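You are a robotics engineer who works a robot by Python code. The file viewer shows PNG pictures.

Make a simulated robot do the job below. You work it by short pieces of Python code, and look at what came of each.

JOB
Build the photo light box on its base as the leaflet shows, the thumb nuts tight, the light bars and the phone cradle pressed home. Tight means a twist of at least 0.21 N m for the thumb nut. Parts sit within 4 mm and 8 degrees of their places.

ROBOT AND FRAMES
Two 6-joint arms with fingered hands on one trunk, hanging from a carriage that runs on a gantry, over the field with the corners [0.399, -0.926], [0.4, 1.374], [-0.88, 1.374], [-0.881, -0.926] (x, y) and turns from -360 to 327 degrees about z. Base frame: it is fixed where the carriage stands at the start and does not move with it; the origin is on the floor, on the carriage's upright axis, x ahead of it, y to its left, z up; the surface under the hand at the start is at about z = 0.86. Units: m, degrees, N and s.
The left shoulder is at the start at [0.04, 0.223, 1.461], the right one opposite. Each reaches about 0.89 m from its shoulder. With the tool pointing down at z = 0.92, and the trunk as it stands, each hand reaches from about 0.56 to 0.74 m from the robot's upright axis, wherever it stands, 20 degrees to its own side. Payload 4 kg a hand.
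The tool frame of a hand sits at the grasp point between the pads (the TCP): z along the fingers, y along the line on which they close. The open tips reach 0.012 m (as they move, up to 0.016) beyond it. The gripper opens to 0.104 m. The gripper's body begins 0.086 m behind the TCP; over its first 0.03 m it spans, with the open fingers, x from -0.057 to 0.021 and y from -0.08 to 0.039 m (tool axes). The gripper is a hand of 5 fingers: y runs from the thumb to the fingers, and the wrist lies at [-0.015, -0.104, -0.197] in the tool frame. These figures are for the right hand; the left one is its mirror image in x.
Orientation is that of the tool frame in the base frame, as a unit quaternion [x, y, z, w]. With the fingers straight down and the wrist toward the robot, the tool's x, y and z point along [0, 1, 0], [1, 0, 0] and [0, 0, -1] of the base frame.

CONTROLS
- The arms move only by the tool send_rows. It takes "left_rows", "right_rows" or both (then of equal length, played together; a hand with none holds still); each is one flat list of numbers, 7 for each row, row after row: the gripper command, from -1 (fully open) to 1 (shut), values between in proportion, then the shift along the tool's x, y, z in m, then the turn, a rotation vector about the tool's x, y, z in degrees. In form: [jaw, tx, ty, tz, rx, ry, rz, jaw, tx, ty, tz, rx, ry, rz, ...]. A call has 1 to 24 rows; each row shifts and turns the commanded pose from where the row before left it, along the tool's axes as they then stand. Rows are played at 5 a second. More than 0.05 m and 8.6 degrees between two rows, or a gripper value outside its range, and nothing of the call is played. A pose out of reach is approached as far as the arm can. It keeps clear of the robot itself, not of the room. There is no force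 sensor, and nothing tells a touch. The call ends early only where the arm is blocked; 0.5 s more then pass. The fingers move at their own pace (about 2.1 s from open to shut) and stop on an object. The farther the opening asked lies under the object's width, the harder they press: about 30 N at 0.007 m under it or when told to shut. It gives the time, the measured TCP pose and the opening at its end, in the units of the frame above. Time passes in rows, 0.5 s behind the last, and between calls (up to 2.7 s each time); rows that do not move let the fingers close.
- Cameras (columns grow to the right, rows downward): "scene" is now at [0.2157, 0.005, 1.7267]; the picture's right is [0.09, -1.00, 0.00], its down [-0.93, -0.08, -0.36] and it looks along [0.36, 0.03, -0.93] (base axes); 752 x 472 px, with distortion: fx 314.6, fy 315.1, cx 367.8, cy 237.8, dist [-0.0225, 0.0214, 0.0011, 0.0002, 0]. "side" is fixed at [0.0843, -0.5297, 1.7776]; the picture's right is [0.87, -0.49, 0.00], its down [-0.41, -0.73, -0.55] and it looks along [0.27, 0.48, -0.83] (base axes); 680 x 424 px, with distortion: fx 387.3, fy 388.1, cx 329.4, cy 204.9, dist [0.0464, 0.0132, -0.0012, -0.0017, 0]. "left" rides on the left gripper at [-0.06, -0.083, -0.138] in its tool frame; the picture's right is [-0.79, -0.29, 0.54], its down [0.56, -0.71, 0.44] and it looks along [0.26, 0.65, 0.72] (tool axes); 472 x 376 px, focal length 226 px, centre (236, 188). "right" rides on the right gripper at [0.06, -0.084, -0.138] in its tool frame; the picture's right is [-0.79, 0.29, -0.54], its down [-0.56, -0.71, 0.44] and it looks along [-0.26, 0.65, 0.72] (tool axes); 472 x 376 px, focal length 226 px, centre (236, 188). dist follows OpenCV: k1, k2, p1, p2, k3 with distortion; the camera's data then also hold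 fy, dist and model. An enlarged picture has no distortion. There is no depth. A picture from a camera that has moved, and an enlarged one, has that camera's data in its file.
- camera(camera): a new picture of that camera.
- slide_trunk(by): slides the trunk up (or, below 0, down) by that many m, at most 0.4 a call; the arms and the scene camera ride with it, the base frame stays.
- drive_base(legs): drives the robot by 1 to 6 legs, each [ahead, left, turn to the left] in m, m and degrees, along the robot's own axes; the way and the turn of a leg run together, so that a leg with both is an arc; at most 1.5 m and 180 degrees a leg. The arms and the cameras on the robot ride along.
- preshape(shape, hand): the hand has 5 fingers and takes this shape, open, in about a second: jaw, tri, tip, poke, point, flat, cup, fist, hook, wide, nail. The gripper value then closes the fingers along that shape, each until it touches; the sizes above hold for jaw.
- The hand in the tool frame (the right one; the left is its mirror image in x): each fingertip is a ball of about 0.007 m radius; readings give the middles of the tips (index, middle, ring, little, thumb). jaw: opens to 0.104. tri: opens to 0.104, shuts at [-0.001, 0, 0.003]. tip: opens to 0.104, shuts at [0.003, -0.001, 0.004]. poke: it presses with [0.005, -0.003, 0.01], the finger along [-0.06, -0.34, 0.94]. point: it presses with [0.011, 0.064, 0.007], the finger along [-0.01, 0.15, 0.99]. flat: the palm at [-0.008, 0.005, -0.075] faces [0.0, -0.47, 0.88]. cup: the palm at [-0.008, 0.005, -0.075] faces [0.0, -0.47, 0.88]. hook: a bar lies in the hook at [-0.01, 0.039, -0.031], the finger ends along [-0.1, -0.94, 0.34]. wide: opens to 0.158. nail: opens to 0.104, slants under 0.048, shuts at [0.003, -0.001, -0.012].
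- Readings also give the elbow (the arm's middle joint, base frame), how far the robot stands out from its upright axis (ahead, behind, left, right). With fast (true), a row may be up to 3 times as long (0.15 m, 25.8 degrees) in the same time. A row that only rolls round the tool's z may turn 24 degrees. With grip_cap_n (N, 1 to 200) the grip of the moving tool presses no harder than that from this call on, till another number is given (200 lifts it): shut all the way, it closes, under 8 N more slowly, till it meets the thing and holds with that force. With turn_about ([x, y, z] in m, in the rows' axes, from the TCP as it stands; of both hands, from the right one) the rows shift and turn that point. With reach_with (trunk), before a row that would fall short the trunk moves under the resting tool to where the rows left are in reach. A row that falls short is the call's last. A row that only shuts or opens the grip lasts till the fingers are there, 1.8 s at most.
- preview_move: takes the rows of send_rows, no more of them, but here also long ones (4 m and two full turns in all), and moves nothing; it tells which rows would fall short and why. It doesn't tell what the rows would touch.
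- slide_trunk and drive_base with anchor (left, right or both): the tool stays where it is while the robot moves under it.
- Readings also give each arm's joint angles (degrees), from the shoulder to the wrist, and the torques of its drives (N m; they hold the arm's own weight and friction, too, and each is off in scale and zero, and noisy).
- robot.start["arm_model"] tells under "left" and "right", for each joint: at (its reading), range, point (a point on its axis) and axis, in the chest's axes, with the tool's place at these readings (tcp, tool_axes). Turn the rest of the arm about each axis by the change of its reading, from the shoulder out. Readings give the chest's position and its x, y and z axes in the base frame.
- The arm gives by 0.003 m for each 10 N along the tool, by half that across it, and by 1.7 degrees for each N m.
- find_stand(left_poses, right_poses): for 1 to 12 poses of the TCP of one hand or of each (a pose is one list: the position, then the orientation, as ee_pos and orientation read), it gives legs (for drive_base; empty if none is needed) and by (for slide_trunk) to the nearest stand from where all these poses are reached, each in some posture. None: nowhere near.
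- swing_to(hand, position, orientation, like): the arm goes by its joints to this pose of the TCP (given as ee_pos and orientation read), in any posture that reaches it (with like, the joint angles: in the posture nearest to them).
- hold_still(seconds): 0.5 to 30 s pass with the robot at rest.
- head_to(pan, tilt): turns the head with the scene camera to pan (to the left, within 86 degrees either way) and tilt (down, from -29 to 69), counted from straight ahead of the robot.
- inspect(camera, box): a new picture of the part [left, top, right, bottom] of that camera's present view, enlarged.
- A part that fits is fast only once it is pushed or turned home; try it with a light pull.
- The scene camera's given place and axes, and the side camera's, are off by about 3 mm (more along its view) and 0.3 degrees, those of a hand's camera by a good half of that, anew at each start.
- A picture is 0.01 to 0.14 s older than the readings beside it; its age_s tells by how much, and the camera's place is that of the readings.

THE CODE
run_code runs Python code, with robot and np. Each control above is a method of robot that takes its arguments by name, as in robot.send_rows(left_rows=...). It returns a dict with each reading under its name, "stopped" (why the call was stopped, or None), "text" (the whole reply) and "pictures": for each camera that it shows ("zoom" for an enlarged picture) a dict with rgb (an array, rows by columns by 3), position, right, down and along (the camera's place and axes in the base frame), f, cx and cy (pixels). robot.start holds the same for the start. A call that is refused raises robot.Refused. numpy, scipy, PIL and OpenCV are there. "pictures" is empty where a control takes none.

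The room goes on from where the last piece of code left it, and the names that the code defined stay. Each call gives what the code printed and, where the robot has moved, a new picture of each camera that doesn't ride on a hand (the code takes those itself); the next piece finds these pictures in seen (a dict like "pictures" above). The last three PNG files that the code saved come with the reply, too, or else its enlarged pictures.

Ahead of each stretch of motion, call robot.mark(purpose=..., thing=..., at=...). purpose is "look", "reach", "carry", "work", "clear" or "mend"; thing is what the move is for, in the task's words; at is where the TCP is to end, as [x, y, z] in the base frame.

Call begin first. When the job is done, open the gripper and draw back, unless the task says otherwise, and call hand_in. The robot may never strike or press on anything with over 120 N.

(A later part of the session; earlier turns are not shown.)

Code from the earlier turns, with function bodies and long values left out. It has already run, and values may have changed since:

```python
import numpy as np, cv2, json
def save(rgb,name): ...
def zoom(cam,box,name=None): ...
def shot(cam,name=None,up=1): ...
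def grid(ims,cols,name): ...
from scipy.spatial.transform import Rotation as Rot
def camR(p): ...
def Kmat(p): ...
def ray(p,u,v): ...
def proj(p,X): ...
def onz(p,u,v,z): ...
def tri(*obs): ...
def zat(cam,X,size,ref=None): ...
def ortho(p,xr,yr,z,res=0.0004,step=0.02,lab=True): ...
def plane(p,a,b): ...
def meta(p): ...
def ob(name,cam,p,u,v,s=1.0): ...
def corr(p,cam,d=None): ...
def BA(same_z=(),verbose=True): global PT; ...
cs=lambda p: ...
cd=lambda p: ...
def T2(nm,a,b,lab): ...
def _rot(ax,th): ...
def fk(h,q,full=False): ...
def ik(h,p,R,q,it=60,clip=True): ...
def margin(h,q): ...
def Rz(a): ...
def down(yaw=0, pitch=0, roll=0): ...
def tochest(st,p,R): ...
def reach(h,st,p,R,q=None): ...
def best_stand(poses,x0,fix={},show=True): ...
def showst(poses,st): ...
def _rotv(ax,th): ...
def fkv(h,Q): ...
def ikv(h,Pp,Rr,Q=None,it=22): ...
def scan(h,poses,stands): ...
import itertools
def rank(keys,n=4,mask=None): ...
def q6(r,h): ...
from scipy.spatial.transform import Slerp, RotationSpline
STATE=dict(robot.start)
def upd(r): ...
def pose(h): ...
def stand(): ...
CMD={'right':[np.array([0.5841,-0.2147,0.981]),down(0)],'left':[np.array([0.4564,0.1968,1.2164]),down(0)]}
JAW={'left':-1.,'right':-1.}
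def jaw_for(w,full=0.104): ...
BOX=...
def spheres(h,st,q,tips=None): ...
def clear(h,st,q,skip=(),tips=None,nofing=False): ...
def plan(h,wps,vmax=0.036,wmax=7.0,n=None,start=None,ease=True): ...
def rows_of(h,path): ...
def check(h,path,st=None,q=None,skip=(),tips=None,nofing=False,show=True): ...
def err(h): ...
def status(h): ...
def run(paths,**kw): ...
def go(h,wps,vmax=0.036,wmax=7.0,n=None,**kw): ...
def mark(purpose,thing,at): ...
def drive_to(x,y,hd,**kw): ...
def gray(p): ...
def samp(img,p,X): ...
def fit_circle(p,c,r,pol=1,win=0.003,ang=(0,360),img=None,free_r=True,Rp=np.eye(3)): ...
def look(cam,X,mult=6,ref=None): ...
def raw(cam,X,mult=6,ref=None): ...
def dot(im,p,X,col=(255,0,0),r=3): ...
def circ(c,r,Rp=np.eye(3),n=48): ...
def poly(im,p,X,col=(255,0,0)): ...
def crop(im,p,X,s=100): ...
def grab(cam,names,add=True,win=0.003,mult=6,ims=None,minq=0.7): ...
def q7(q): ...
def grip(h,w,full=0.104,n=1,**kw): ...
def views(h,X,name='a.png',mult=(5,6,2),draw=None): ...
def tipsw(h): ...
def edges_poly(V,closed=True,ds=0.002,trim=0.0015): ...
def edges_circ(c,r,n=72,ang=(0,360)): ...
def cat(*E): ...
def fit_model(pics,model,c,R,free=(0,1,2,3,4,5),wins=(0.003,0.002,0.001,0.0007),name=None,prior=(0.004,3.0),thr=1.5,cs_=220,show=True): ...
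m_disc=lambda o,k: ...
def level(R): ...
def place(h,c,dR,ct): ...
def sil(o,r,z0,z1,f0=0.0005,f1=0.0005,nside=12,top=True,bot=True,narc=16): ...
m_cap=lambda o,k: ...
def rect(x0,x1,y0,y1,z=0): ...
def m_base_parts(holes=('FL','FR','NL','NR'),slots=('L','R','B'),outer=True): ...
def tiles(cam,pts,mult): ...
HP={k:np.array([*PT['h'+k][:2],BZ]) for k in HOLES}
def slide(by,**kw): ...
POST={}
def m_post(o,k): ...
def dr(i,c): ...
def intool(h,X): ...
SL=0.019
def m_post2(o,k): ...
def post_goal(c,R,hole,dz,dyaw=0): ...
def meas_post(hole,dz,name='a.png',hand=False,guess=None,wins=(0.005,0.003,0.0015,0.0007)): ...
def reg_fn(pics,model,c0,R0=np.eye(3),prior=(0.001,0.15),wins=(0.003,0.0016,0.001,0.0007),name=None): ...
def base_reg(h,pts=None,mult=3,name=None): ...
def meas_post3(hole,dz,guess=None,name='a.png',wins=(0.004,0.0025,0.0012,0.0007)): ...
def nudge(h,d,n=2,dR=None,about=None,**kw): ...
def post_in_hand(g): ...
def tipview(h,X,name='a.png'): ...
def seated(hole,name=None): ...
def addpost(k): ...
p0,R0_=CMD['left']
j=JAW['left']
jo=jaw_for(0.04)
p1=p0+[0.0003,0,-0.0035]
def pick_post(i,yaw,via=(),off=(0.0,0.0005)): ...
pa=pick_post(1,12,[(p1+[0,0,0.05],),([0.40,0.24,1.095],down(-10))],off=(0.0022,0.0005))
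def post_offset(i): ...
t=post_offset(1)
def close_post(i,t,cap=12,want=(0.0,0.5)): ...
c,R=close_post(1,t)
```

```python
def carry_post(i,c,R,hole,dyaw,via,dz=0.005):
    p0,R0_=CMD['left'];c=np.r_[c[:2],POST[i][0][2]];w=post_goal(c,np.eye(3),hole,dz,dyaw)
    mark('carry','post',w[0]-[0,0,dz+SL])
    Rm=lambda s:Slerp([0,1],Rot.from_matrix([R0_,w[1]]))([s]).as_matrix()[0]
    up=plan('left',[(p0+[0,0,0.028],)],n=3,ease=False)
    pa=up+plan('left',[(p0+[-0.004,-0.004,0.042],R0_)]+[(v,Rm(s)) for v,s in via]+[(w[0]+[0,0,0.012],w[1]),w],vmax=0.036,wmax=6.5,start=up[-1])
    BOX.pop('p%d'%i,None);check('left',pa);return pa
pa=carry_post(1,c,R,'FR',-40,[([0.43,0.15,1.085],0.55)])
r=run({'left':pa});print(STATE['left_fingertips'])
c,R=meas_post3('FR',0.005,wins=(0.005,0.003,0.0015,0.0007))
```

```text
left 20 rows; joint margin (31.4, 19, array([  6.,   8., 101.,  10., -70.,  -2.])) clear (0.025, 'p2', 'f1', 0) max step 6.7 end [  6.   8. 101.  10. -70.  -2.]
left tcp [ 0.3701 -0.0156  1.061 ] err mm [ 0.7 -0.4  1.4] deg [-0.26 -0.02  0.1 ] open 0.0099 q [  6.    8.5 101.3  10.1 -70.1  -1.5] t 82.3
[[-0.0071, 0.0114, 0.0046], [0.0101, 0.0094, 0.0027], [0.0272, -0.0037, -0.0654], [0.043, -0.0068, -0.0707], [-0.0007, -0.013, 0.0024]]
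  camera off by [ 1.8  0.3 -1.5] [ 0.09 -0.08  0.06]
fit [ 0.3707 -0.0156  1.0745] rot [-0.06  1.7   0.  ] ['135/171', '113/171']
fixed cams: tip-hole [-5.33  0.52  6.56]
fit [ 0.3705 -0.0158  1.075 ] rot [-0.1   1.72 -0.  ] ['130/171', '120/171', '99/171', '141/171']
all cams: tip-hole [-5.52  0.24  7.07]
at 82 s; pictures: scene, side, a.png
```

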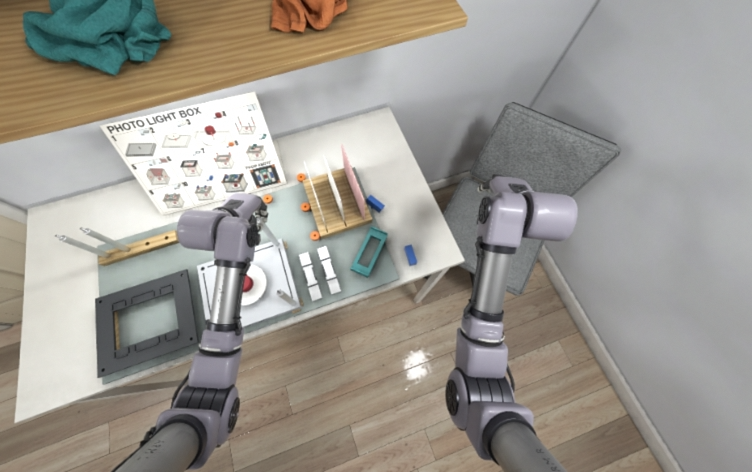

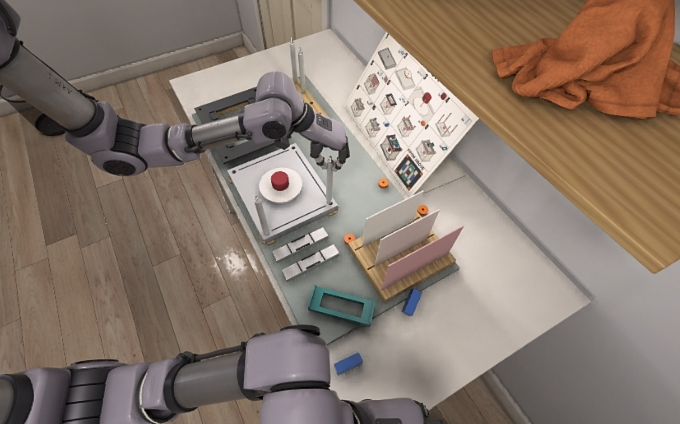

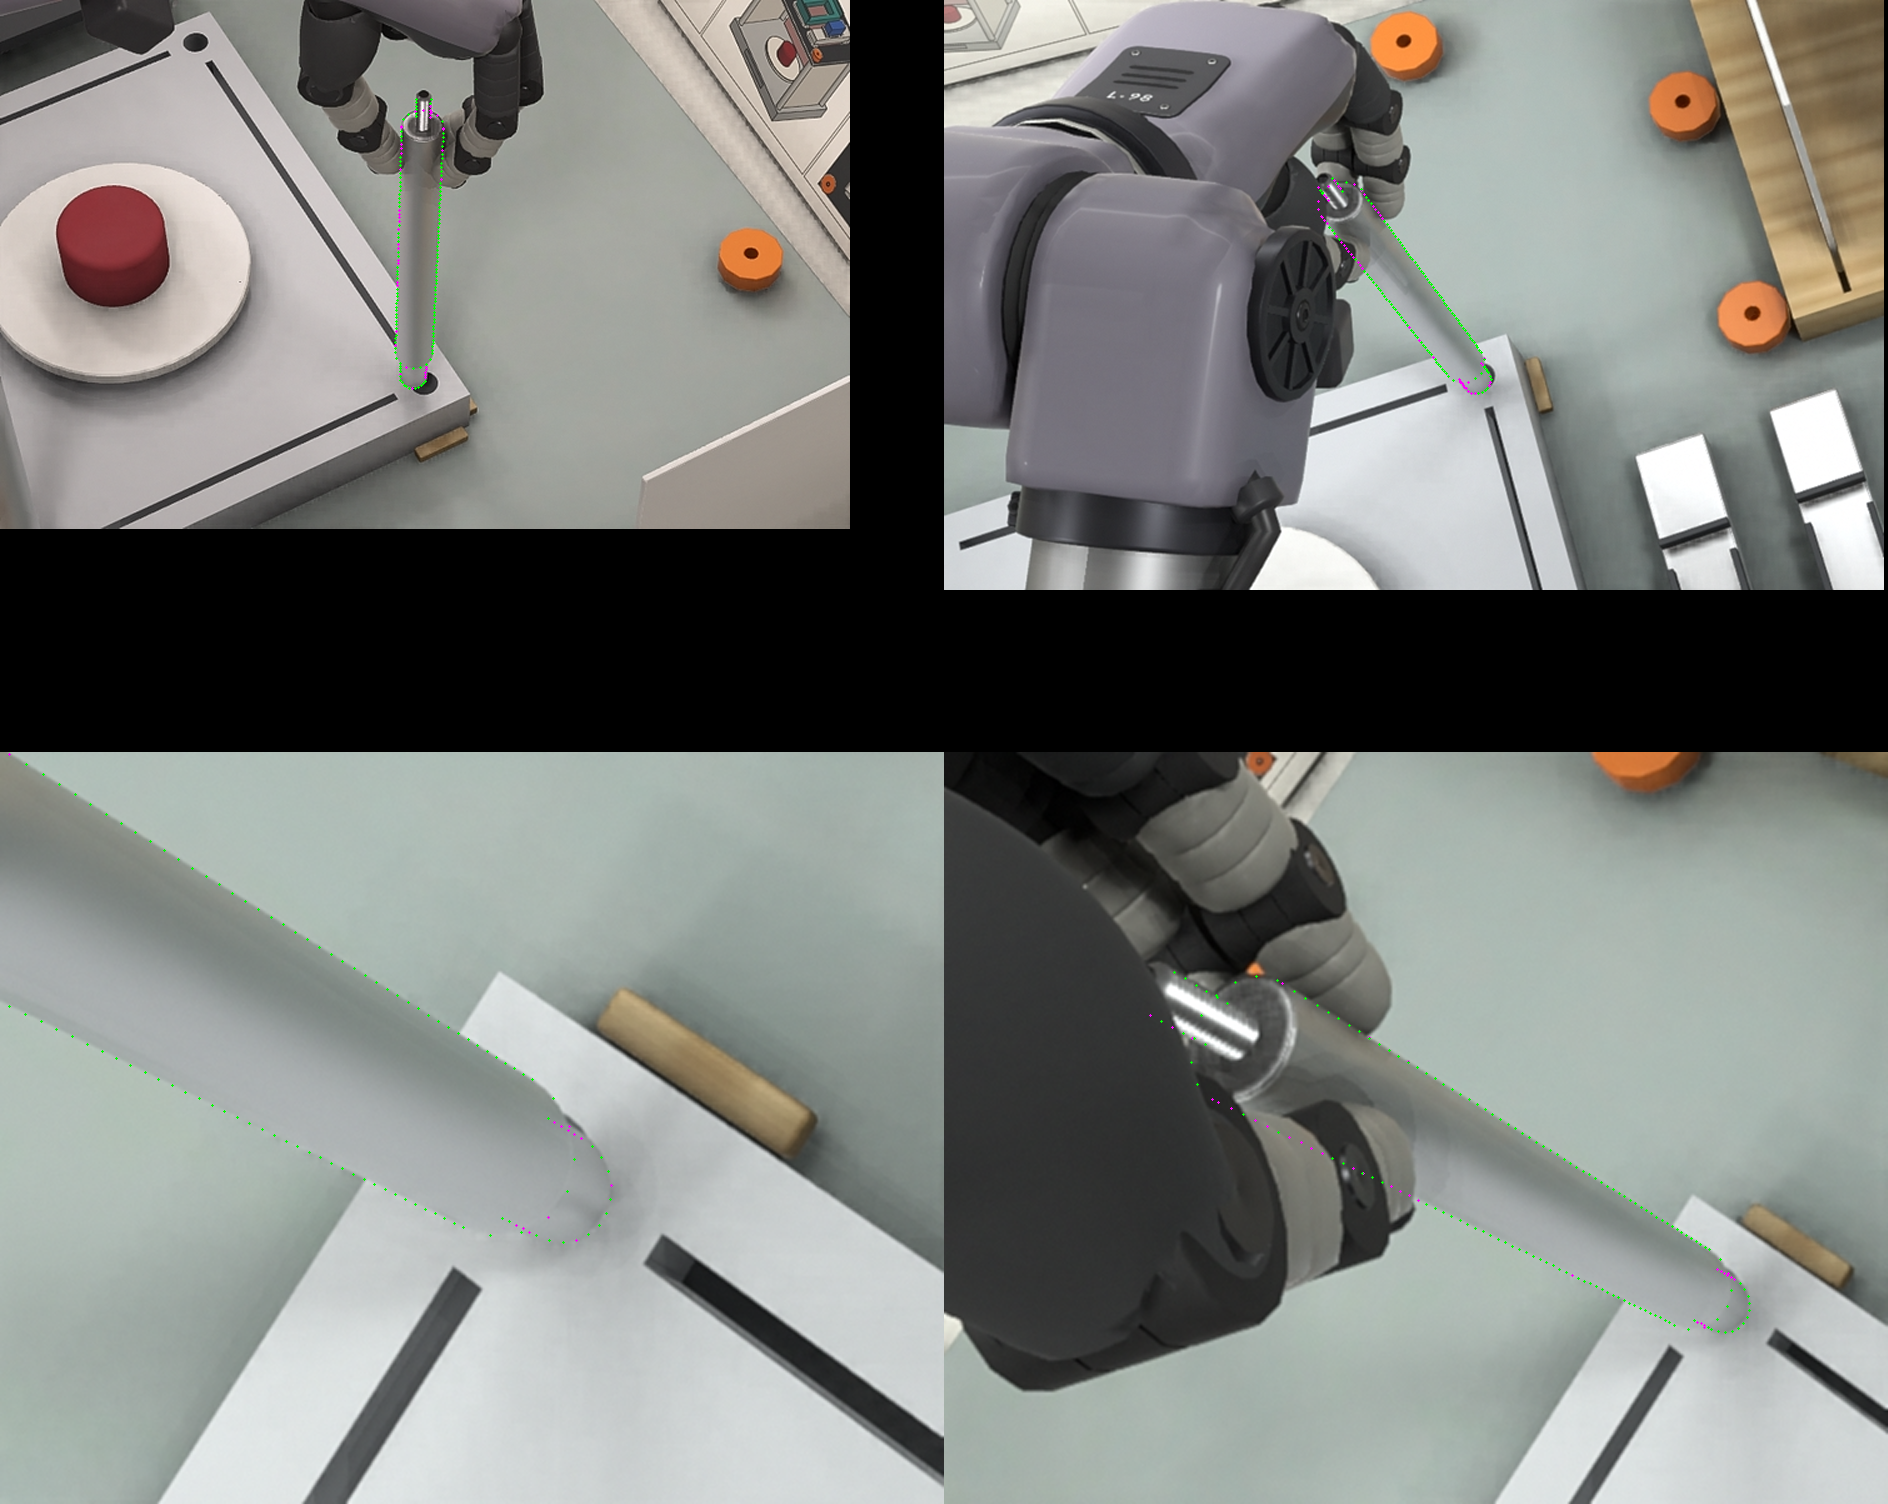

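```python
r=go('left',[post_goal(c,R,'FR',0.002)],n=3)
c,R=meas_post3('FR',0.002,wins=(0.003,0.0015,0.0007),name=None)
tipview('left',HP['FR']+[0,0,0.003])
```

```text
left tcp [ 0.371 -0.017  1.056] err mm [ 0.7 -1.3  1.4] deg [-0.14  0.23  0.1 ] open 0.0099 q [  5.3   7.8 100.7   8.7 -67.6  -2.1] t 83.4
  camera off by [-0.7  0.6 -0.4] [ 0.07 -0.12 -0.  ]
fit [ 0.3709 -0.017   1.0681] rot [-0.09  0.38  0.  ] ['129/171', '126/171']
fixed cams: tip-hole [-1.22 -0.92  0.1 ]
fit [ 0.371  -0.0168  1.0681] rot [-0.11  0.36  0.  ] ['124/171', '115/171', '94/171', '136/171']
all cams: tip-hole [-1.05 -0.78  0.13]
at 83 s; pictures: scene, side, a.png
```

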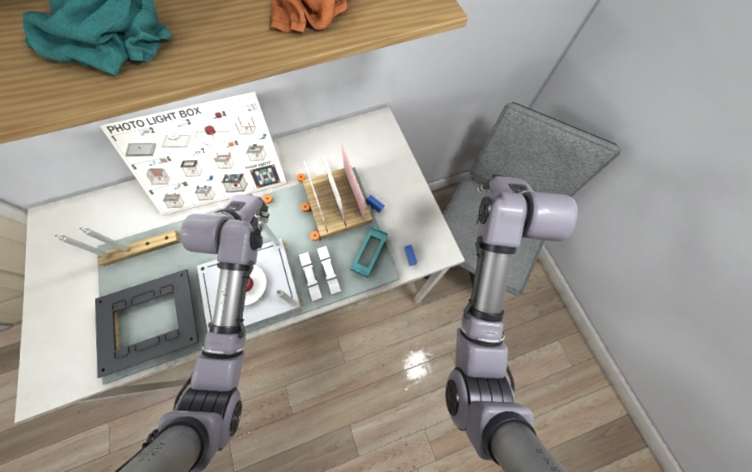

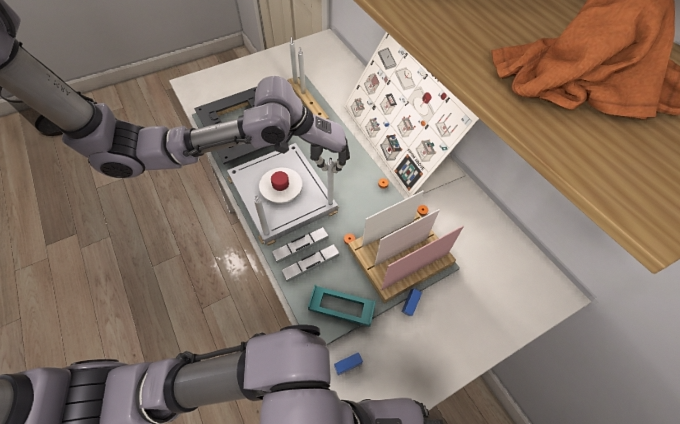

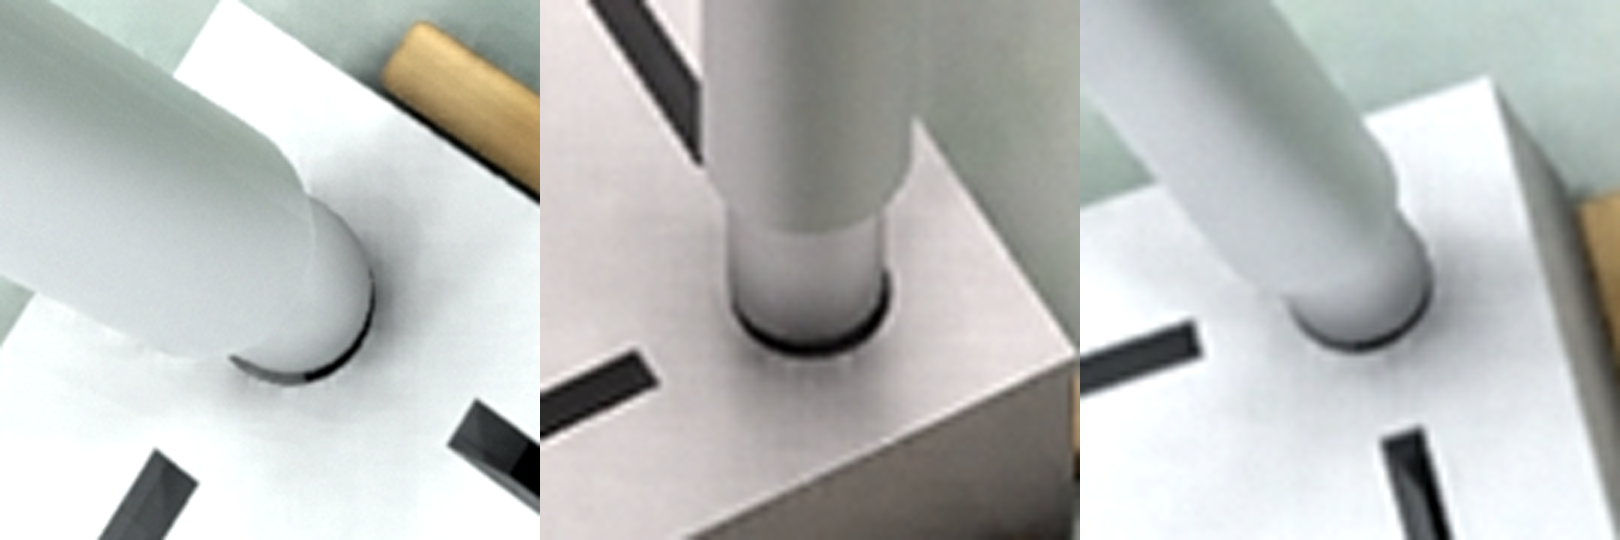

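```python
p0,R0_=CMD['left'];j=JAW['left']
r=run({'left':[(p0+np.array(s)/1000,R0_,j) for s in((0.5,0.5,-0.5),(0.5,0.5,-3),(0.5,0.5,-6))]})
tipview('left',HP['FR']+[0,0,0.003])
```

```text
left tcp [ 0.3729 -0.0162  1.0525] err mm [ 2.1 -1.   3.9] deg [-0.24  0.17  0.1 ] open 0.0102 q [  5.3   8.  100.1   8.9 -66.8  -2.1] t 84.3
at 84 s; pictures: scene, side, a.png
```

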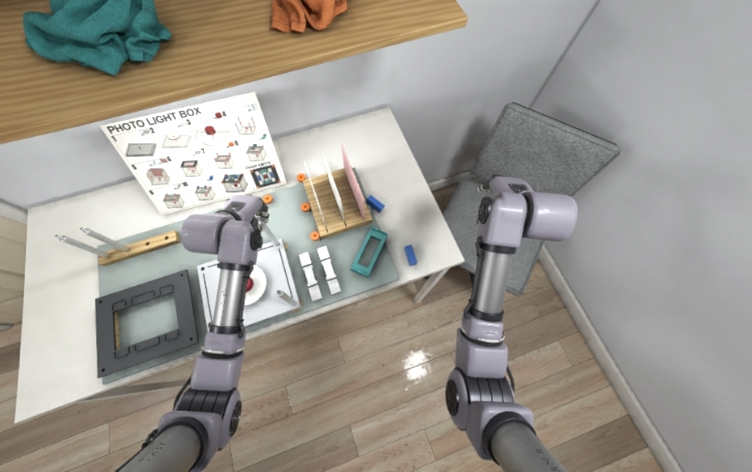

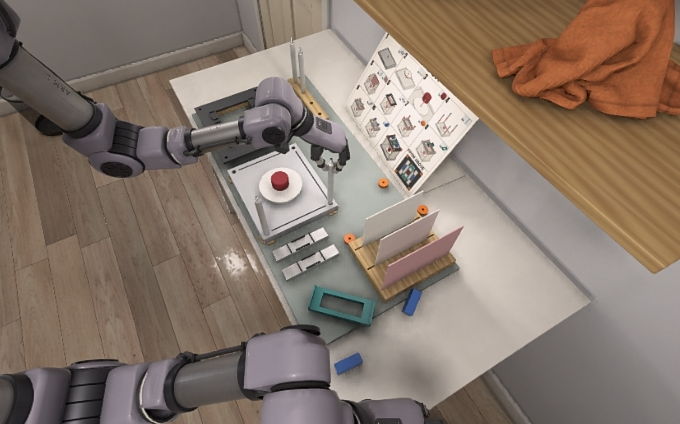

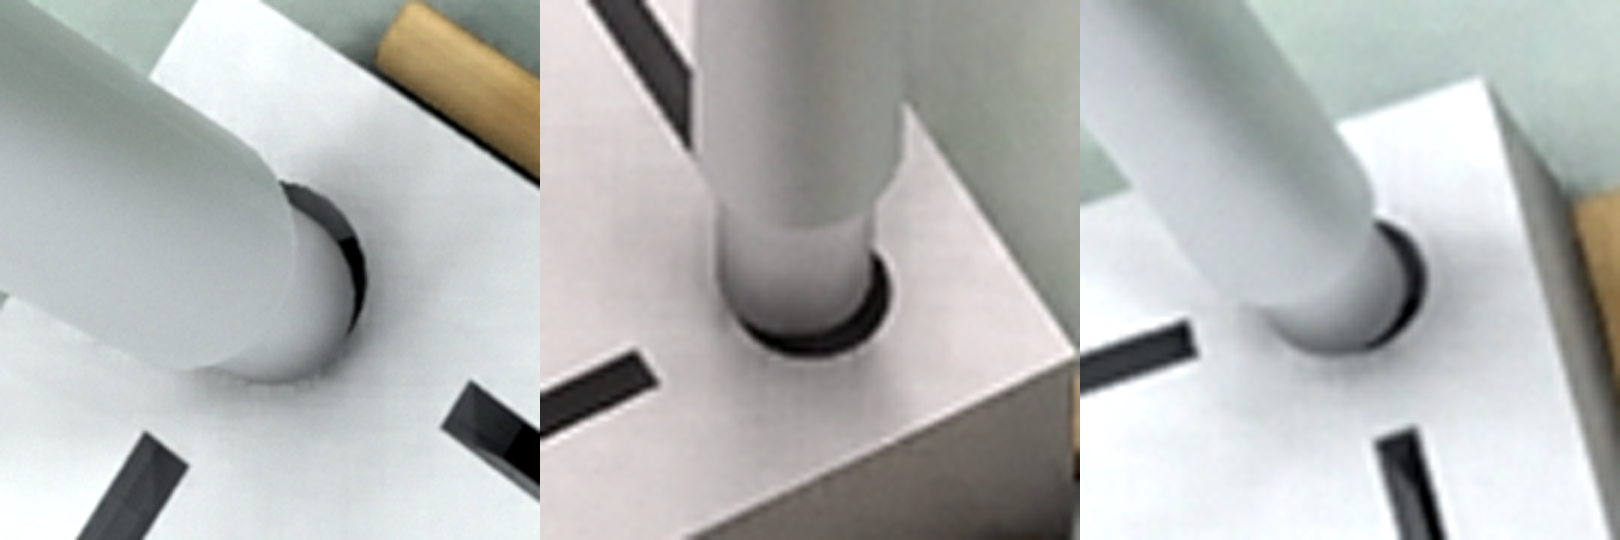

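```python
p0,R0_=CMD['left'];j=JAW['left']
r=run({'left':[(p0+np.array(s)/1000,R0_,j) for s in((0.4,-1.5,1.2),(0.8,-3.0,2.2),(1.0,-3.5,2.8),(1.0,-3.5,3.3))]})
tipview('left',HP['FR']+[0,0,0.003])
```

```text
left tcp [ 0.3713 -0.0195  1.0521] err mm [-0.5 -0.8  0.2] deg [-0.14  0.23  0.1 ] open 0.0102 q [  5.6   7.4  99.9   8.4 -67.2  -2.3] t 85.4
at 85 s; pictures: scene, side, a.png
```

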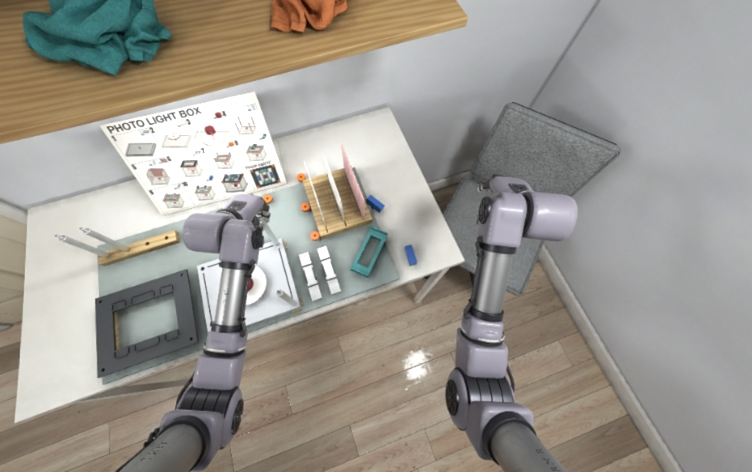

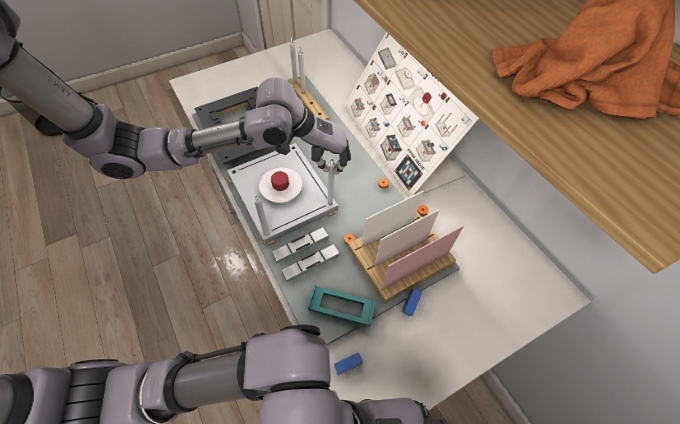

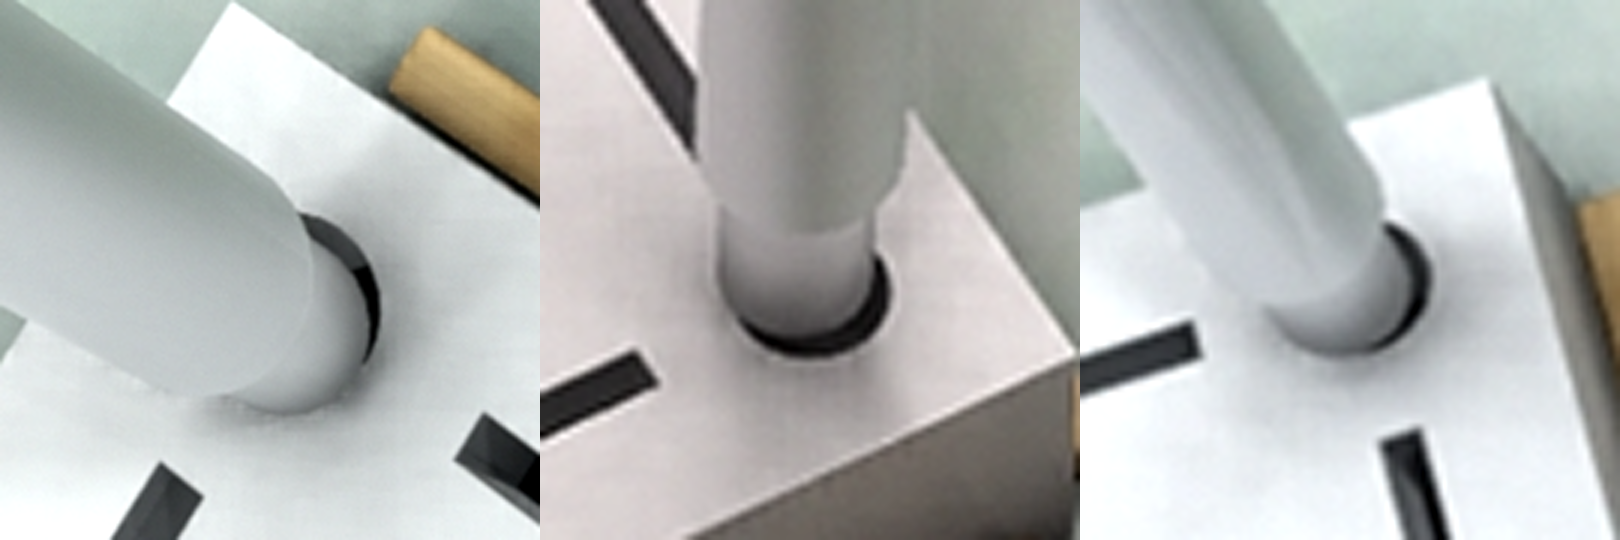

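```python
r=nudge('left',[0.3,-0.8,1.1],n=2)
tipview('left',HP['FR']+[0,0,0.003])
```

```text
left tcp [ 0.3729 -0.0197  1.0519] err mm [ 0.8 -0.2 -1.1] deg [-0.04  0.29  0.1 ] open 0.0102 q [  5.8   7.2  99.7   8.3 -67.2  -2.3] t 86.3
at 86 s; pictures: scene, side, a.png
```

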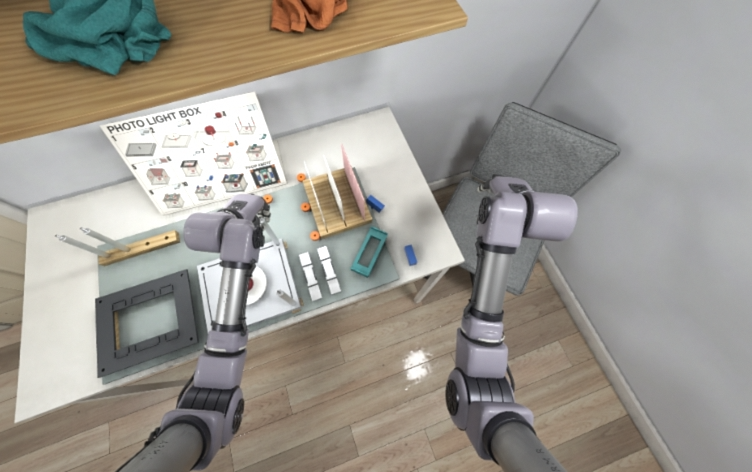

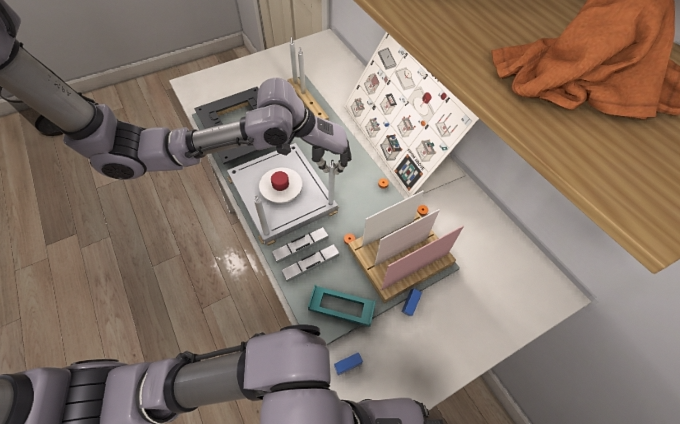

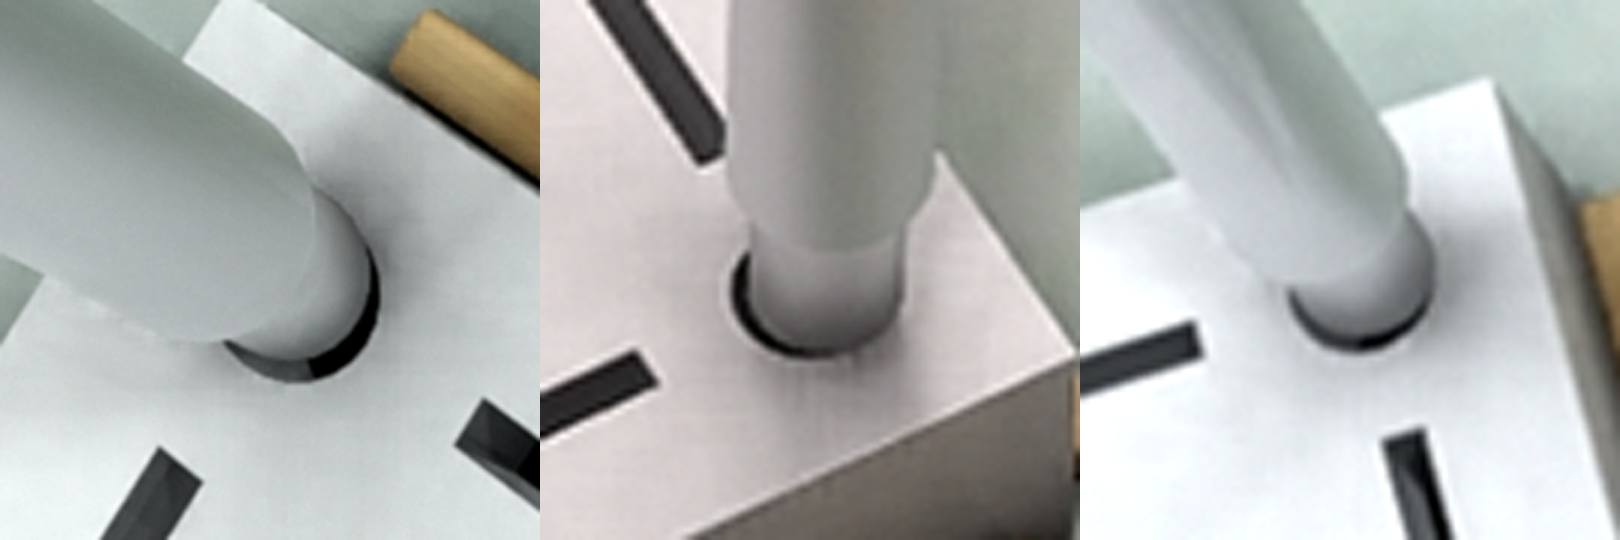

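```python
p0,R0_=CMD['left'];j=JAW['left']
r=run({'left':[(p0+np.array(s)/1000,R0_,j) for s in((-0.5,0.2,-0.1),(-1.0,0.4,-0.3),(-1.5,0.6,-0.5),(-1.8,0.8,-0.9))]})
tipview('left',HP['FR']+[0,0,0.003])
```

```text
left tcp [ 0.3705 -0.0194  1.0516] err mm [ 0.2 -0.7 -0.5] deg [-0.18  0.07  0.  ] open 0.0102 q [  5.5   7.4 100.    8.3 -67.1  -2.2] t 87.5
at 87 s; pictures: scene, side, a.png
```

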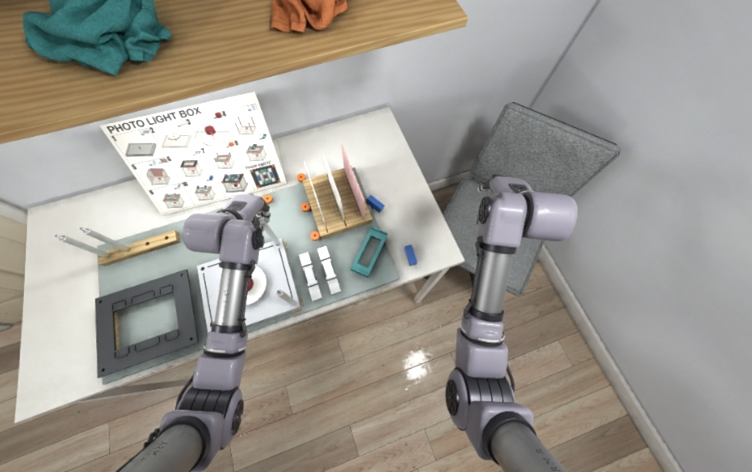

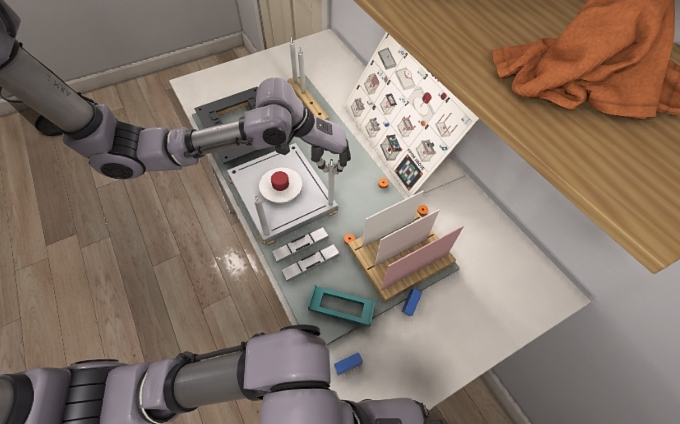

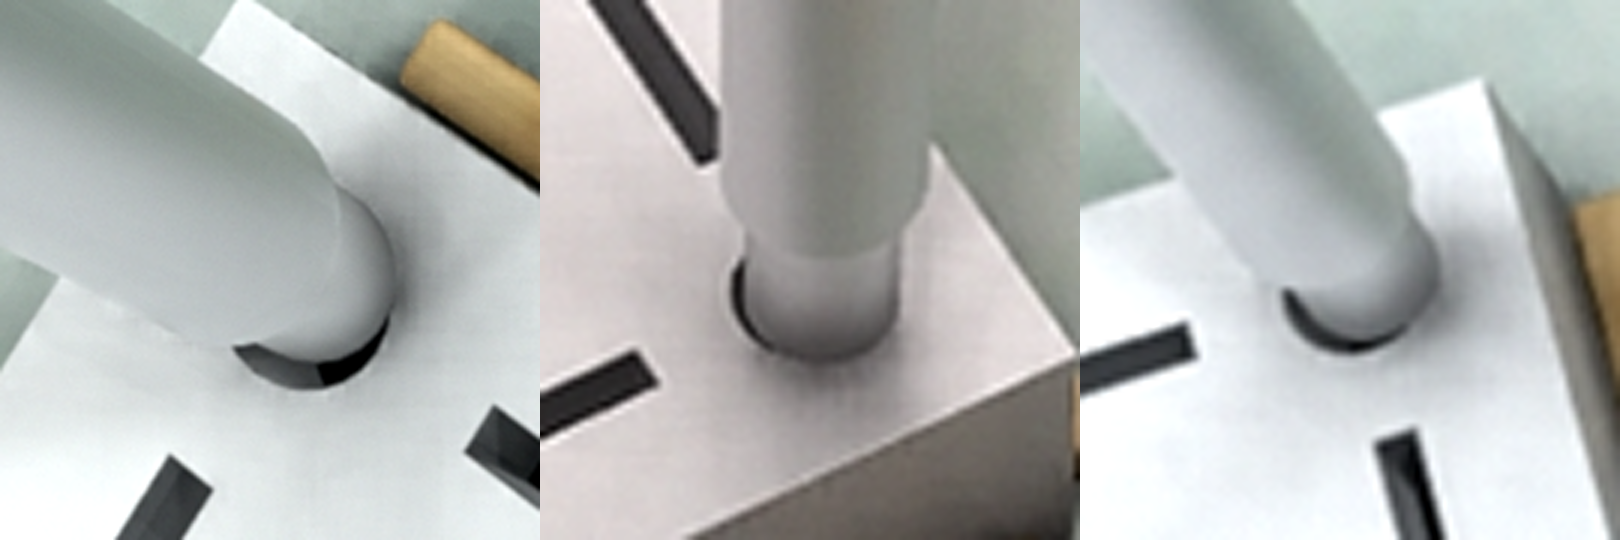

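```python
p0,R0_=CMD['left'];j=JAW['left']
r=run({'left':[(p0+np.array(s)/1000,R0_,j) for s in((-0.2,1.0,0),(-0.4,2.0,-0.1),(-0.6,3.0,-0.2),(-0.8,4.0,-0.4))]})
tipview('left',HP['FR']+[0,0,0.003])
```

```text
left tcp [ 0.3704 -0.0149  1.0524] err mm [ 0.9 -0.2  0.7] deg [-0.18  0.07  0.  ] open 0.0099 q [  5.    8.  100.5   8.9 -67.   -2. ] t 88.5
at 88 s; pictures: scene, side, a.png
```

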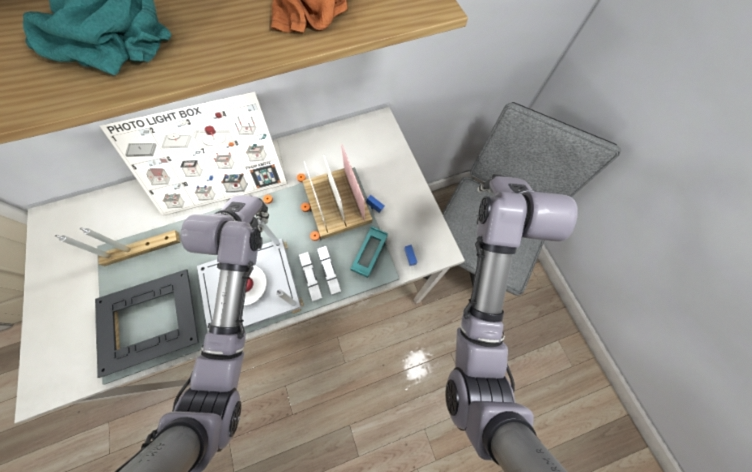

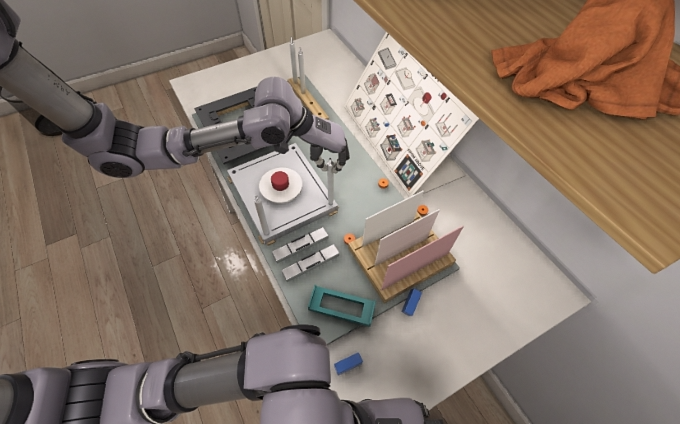

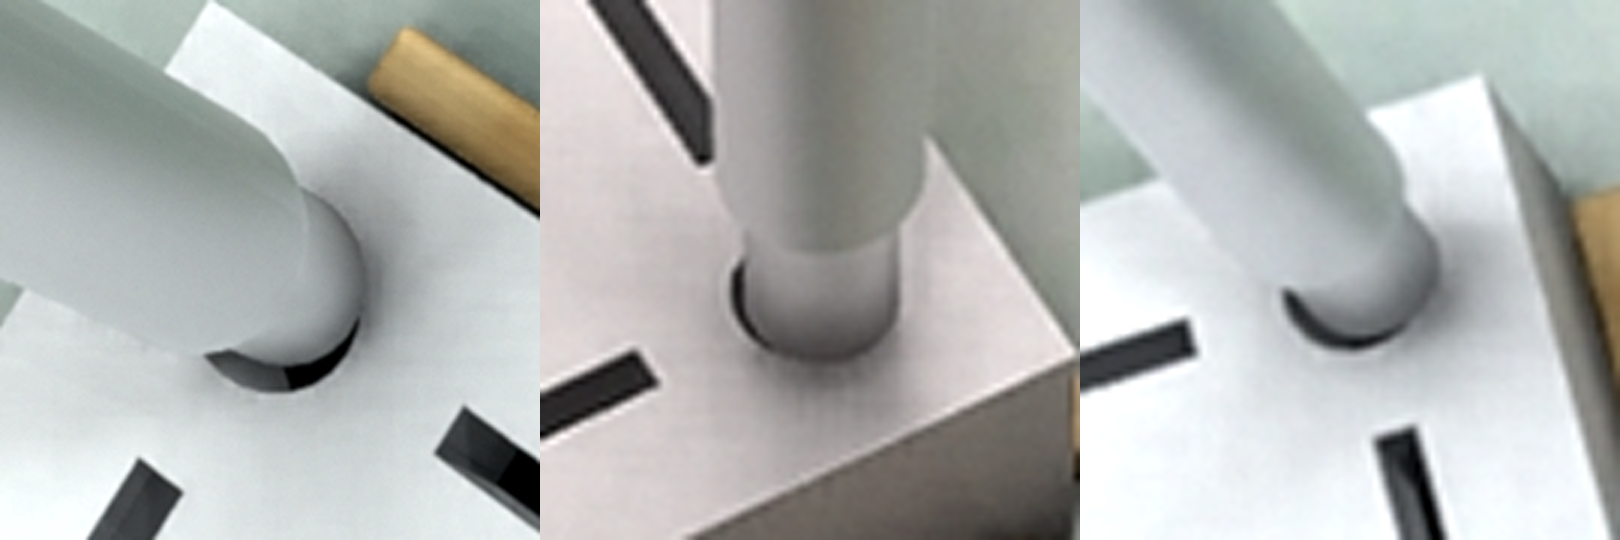

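```python
pv=CMD['left'][0].copy();R0_=CMD['left'][1];j=JAW['left'];d=np.array([-0.33,0.94,0])
r=run({'left':[(pv+d*s/1000,R0_,j) for s in(3,7,11,14)]});print(STATE['left_fingertips'])
tipview('left',HP['FR']+[0,0,0.003])
```

```text
left tcp [ 0.3655 -0.0005  1.0513] err mm [ 0.6  1.  -0.4] deg [ 0.14 -0.01  0.11] open 0.0079 q [  3.2   9.9 102.1  10.2 -66.7  -1.5] t 89.9
[[-0.0052, 0.01, 0.0043], [0.0098, 0.0098, 0.0044], [0.0272, -0.0037, -0.0654], [0.043, -0.0068, -0.0707], [0.0003, -0.0132, 0.0026]]
at 90 s; pictures: scene, side, a.png
```

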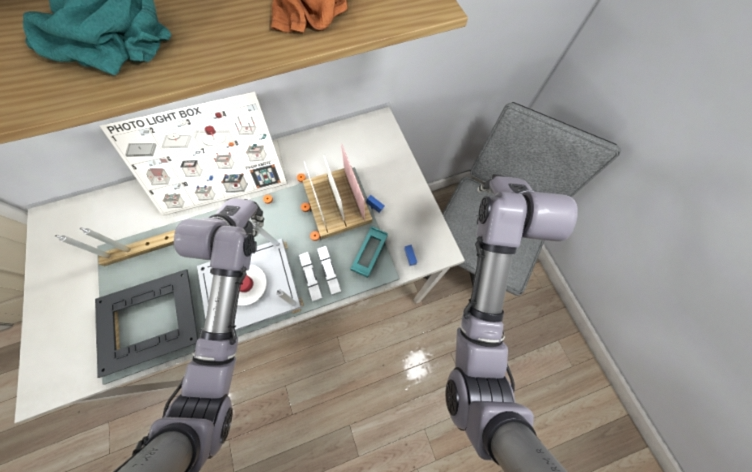

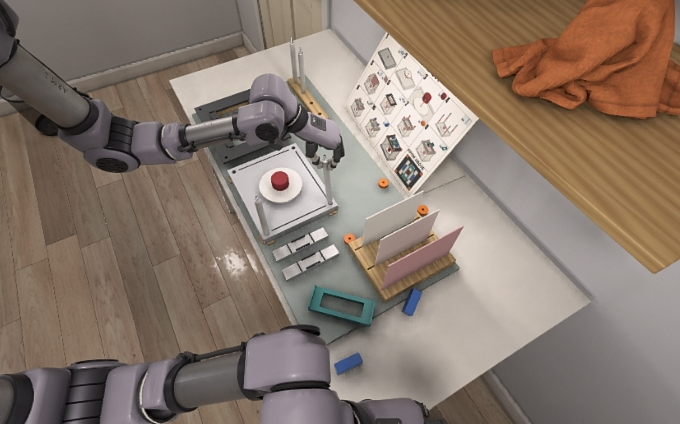

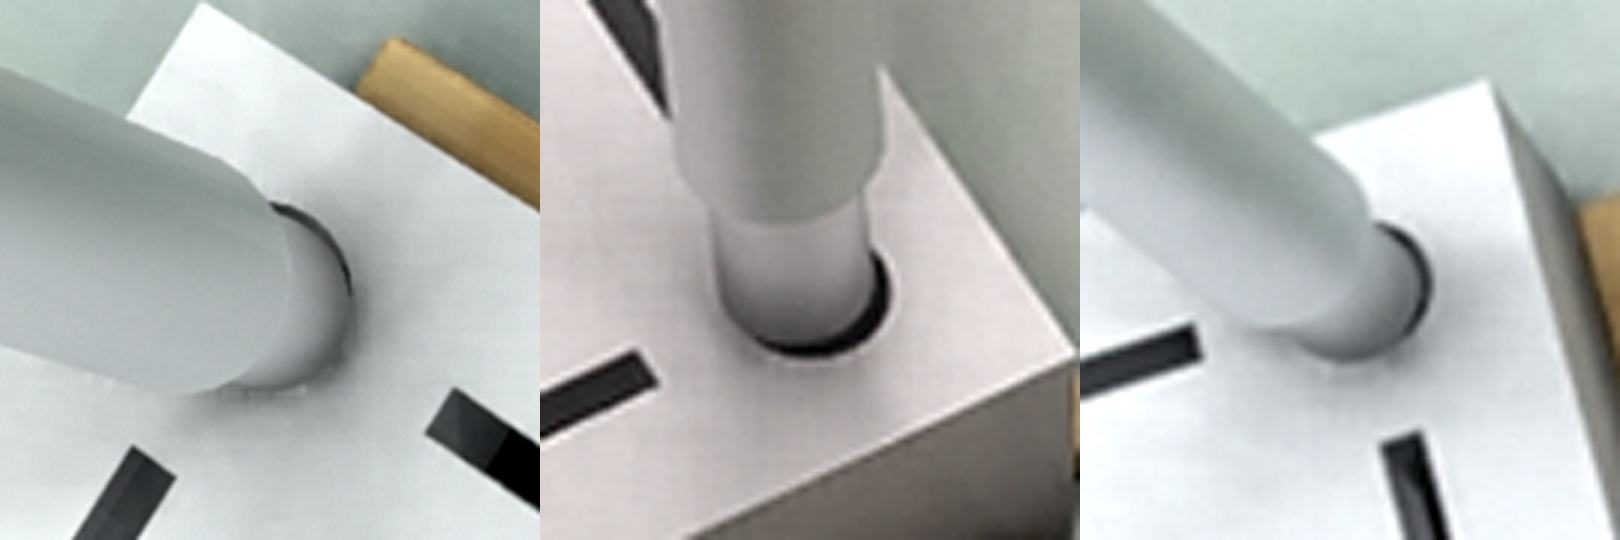

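```python
r=run({'left':[(pv+d*s/1000+[0,0,z/1000],R0_,j) for s,z in((13,-1.5),(9,-2.5),(4,-3.5),(0,-4.5),(-1,-6))]});print(STATE['left_fingertips'])
tipview('left',HP['FR']+[0,0,0.003])
```

```text
left tcp [ 0.3702 -0.0153  1.0446] err mm [ 0.4  0.3 -1.1] deg [0.23 0.05 0.11] open 0.0086 q [  4.9   7.7  99.4   8.3 -65.9  -2.4] t 91.4
[[-0.0061, 0.013, 0.004], [0.0102, 0.0099, 0.0035], [0.0272, -0.0037, -0.0654], [0.043, -0.0068, -0.0707], [-0.0002, -0.0125, 0.0026]]
at 91 s; pictures: scene, side, a.png
```

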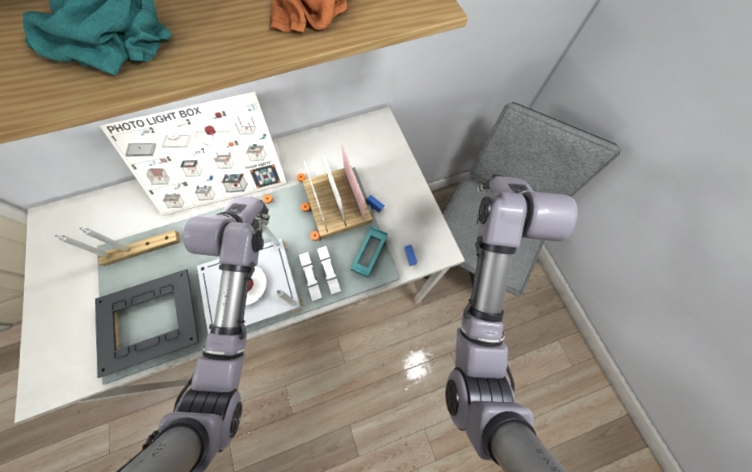

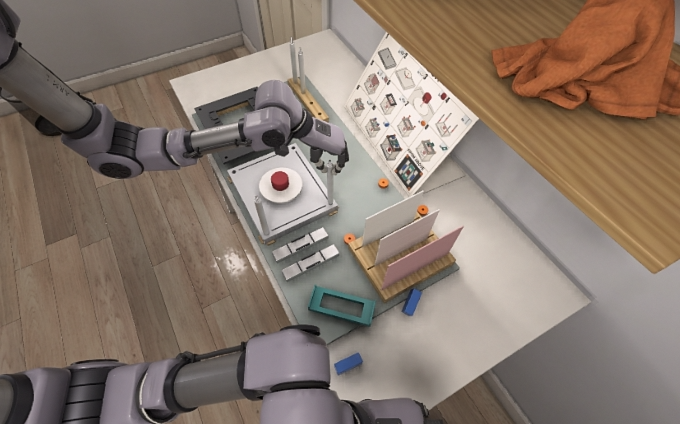

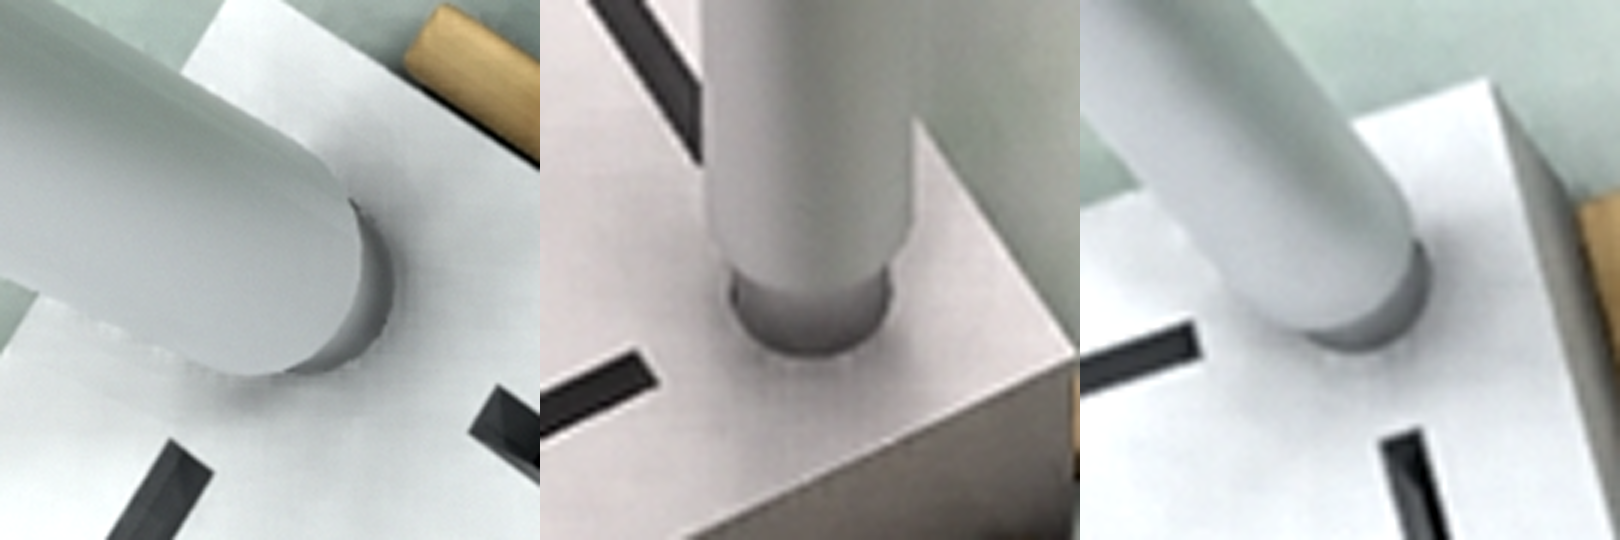

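```python
r=nudge('left',[0,0,-14],n=4)
c,R=seated('FR')
if abs(c[2]-1.0487)<0.0015:
    p0,R0_=CMD['left'];jo=jaw_for(0.04)
    mark('clear','post',p0+[0.02,0.06,0.06])
    st_=(p0+[0,0,0.001],R0_,jo)
    r=run({'left':[st_,st_]+plan('left',[(p0+[0,0,0.05],),(p0+[0.01,0.08,0.062],down(-15))],start=st_)})
    addpost('FR');seated('FR')
ST=np.array(list(itertools.product((-0.25,-0.2,-0.15,-0.1),(-0.05,0.0,0.05,0.1,0.15),(-25,-15,-5),(1.532,))))
yaws=(-90,-60,-30,-10,10,30)
tg2={'p2':[0.5117,0.423,1.05],'p3':[0.512,0.481,1.05],'FL':[*HP['FL'][:2],1.07],'NL':[*HP['NL'][:2],1.07]}
MM={k:scan('left',[(v,down(y)) for y in yaws],ST) for k,v in tg2.items()}
rank(list(tg2),8)
```

```text
left tcp [ 0.3713 -0.0151  1.0337] err mm [1.5 0.5 2. ] deg [ 0.19 -0.11  0.17] open 0.0075 q [  4.7   7.2  97.4   7.9 -63.6  -2.8] t 92.5
fit [ 0.3714 -0.0156  1.0477] rot [0.02 0.05 0.  ] ['111/148', '104/148']
FR top [ 0.5  0.7 -1.3] foot [ 0.3  0.8 -1.3]
left tcp [0.3811 0.0652 1.0926] err mm [ 1.3  0.8 -1.1] deg [-0.02 -0.16 -0.02] open 0.0389 q [  1.9  21.  107.3  12.  -72.2  16. ] t 94.7
fit [ 0.3707 -0.0167  1.0478] rot [ 0.23 -0.13  0.  ] ['115/148', '127/148']
FR top [-0.3 -0.4 -1.2] foot [ 0.1  0.3 -1.2]
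['p2', 'p3', 'FL', 'NL']
   [ -0.25   0.15 -25.     1.53] p2:48@10 p3:45@10 FL:38@-60 NL:21@-90
   [ -0.25   0.05 -25.     1.53] p2:41@10 p3:30@10 FL:45@-60 NL:20@-90
   [-0.15 -0.05 -5.    1.53] p2:40@10 p3:27@30 FL:38@-30 NL:20@-90
   [ -0.25   0.1  -15.     1.53] p2:29@10 p3:20@10 FL:33@-60 NL:20@-60
   [ -0.25   0.1  -25.     1.53] p2:45@10 p3:39@10 FL:42@-30 NL:20@-90
   [ -0.2    0.   -15.     1.53] p2:42@10 p3:30@30 FL:39@-30 NL:19@-90
   [-0.2   0.05 -5.    1.53] p2:31@10 p3:20@10 FL:27@-60 NL:18@-60
   [ -0.2    0.05 -15.     1.53] p2:48@10 p3:41@10 FL:34@-30 NL:18@-90
at 95 s; pictures: scene, side, 619_zoom.png, 622_zoom.png, 624_zoom.png
```

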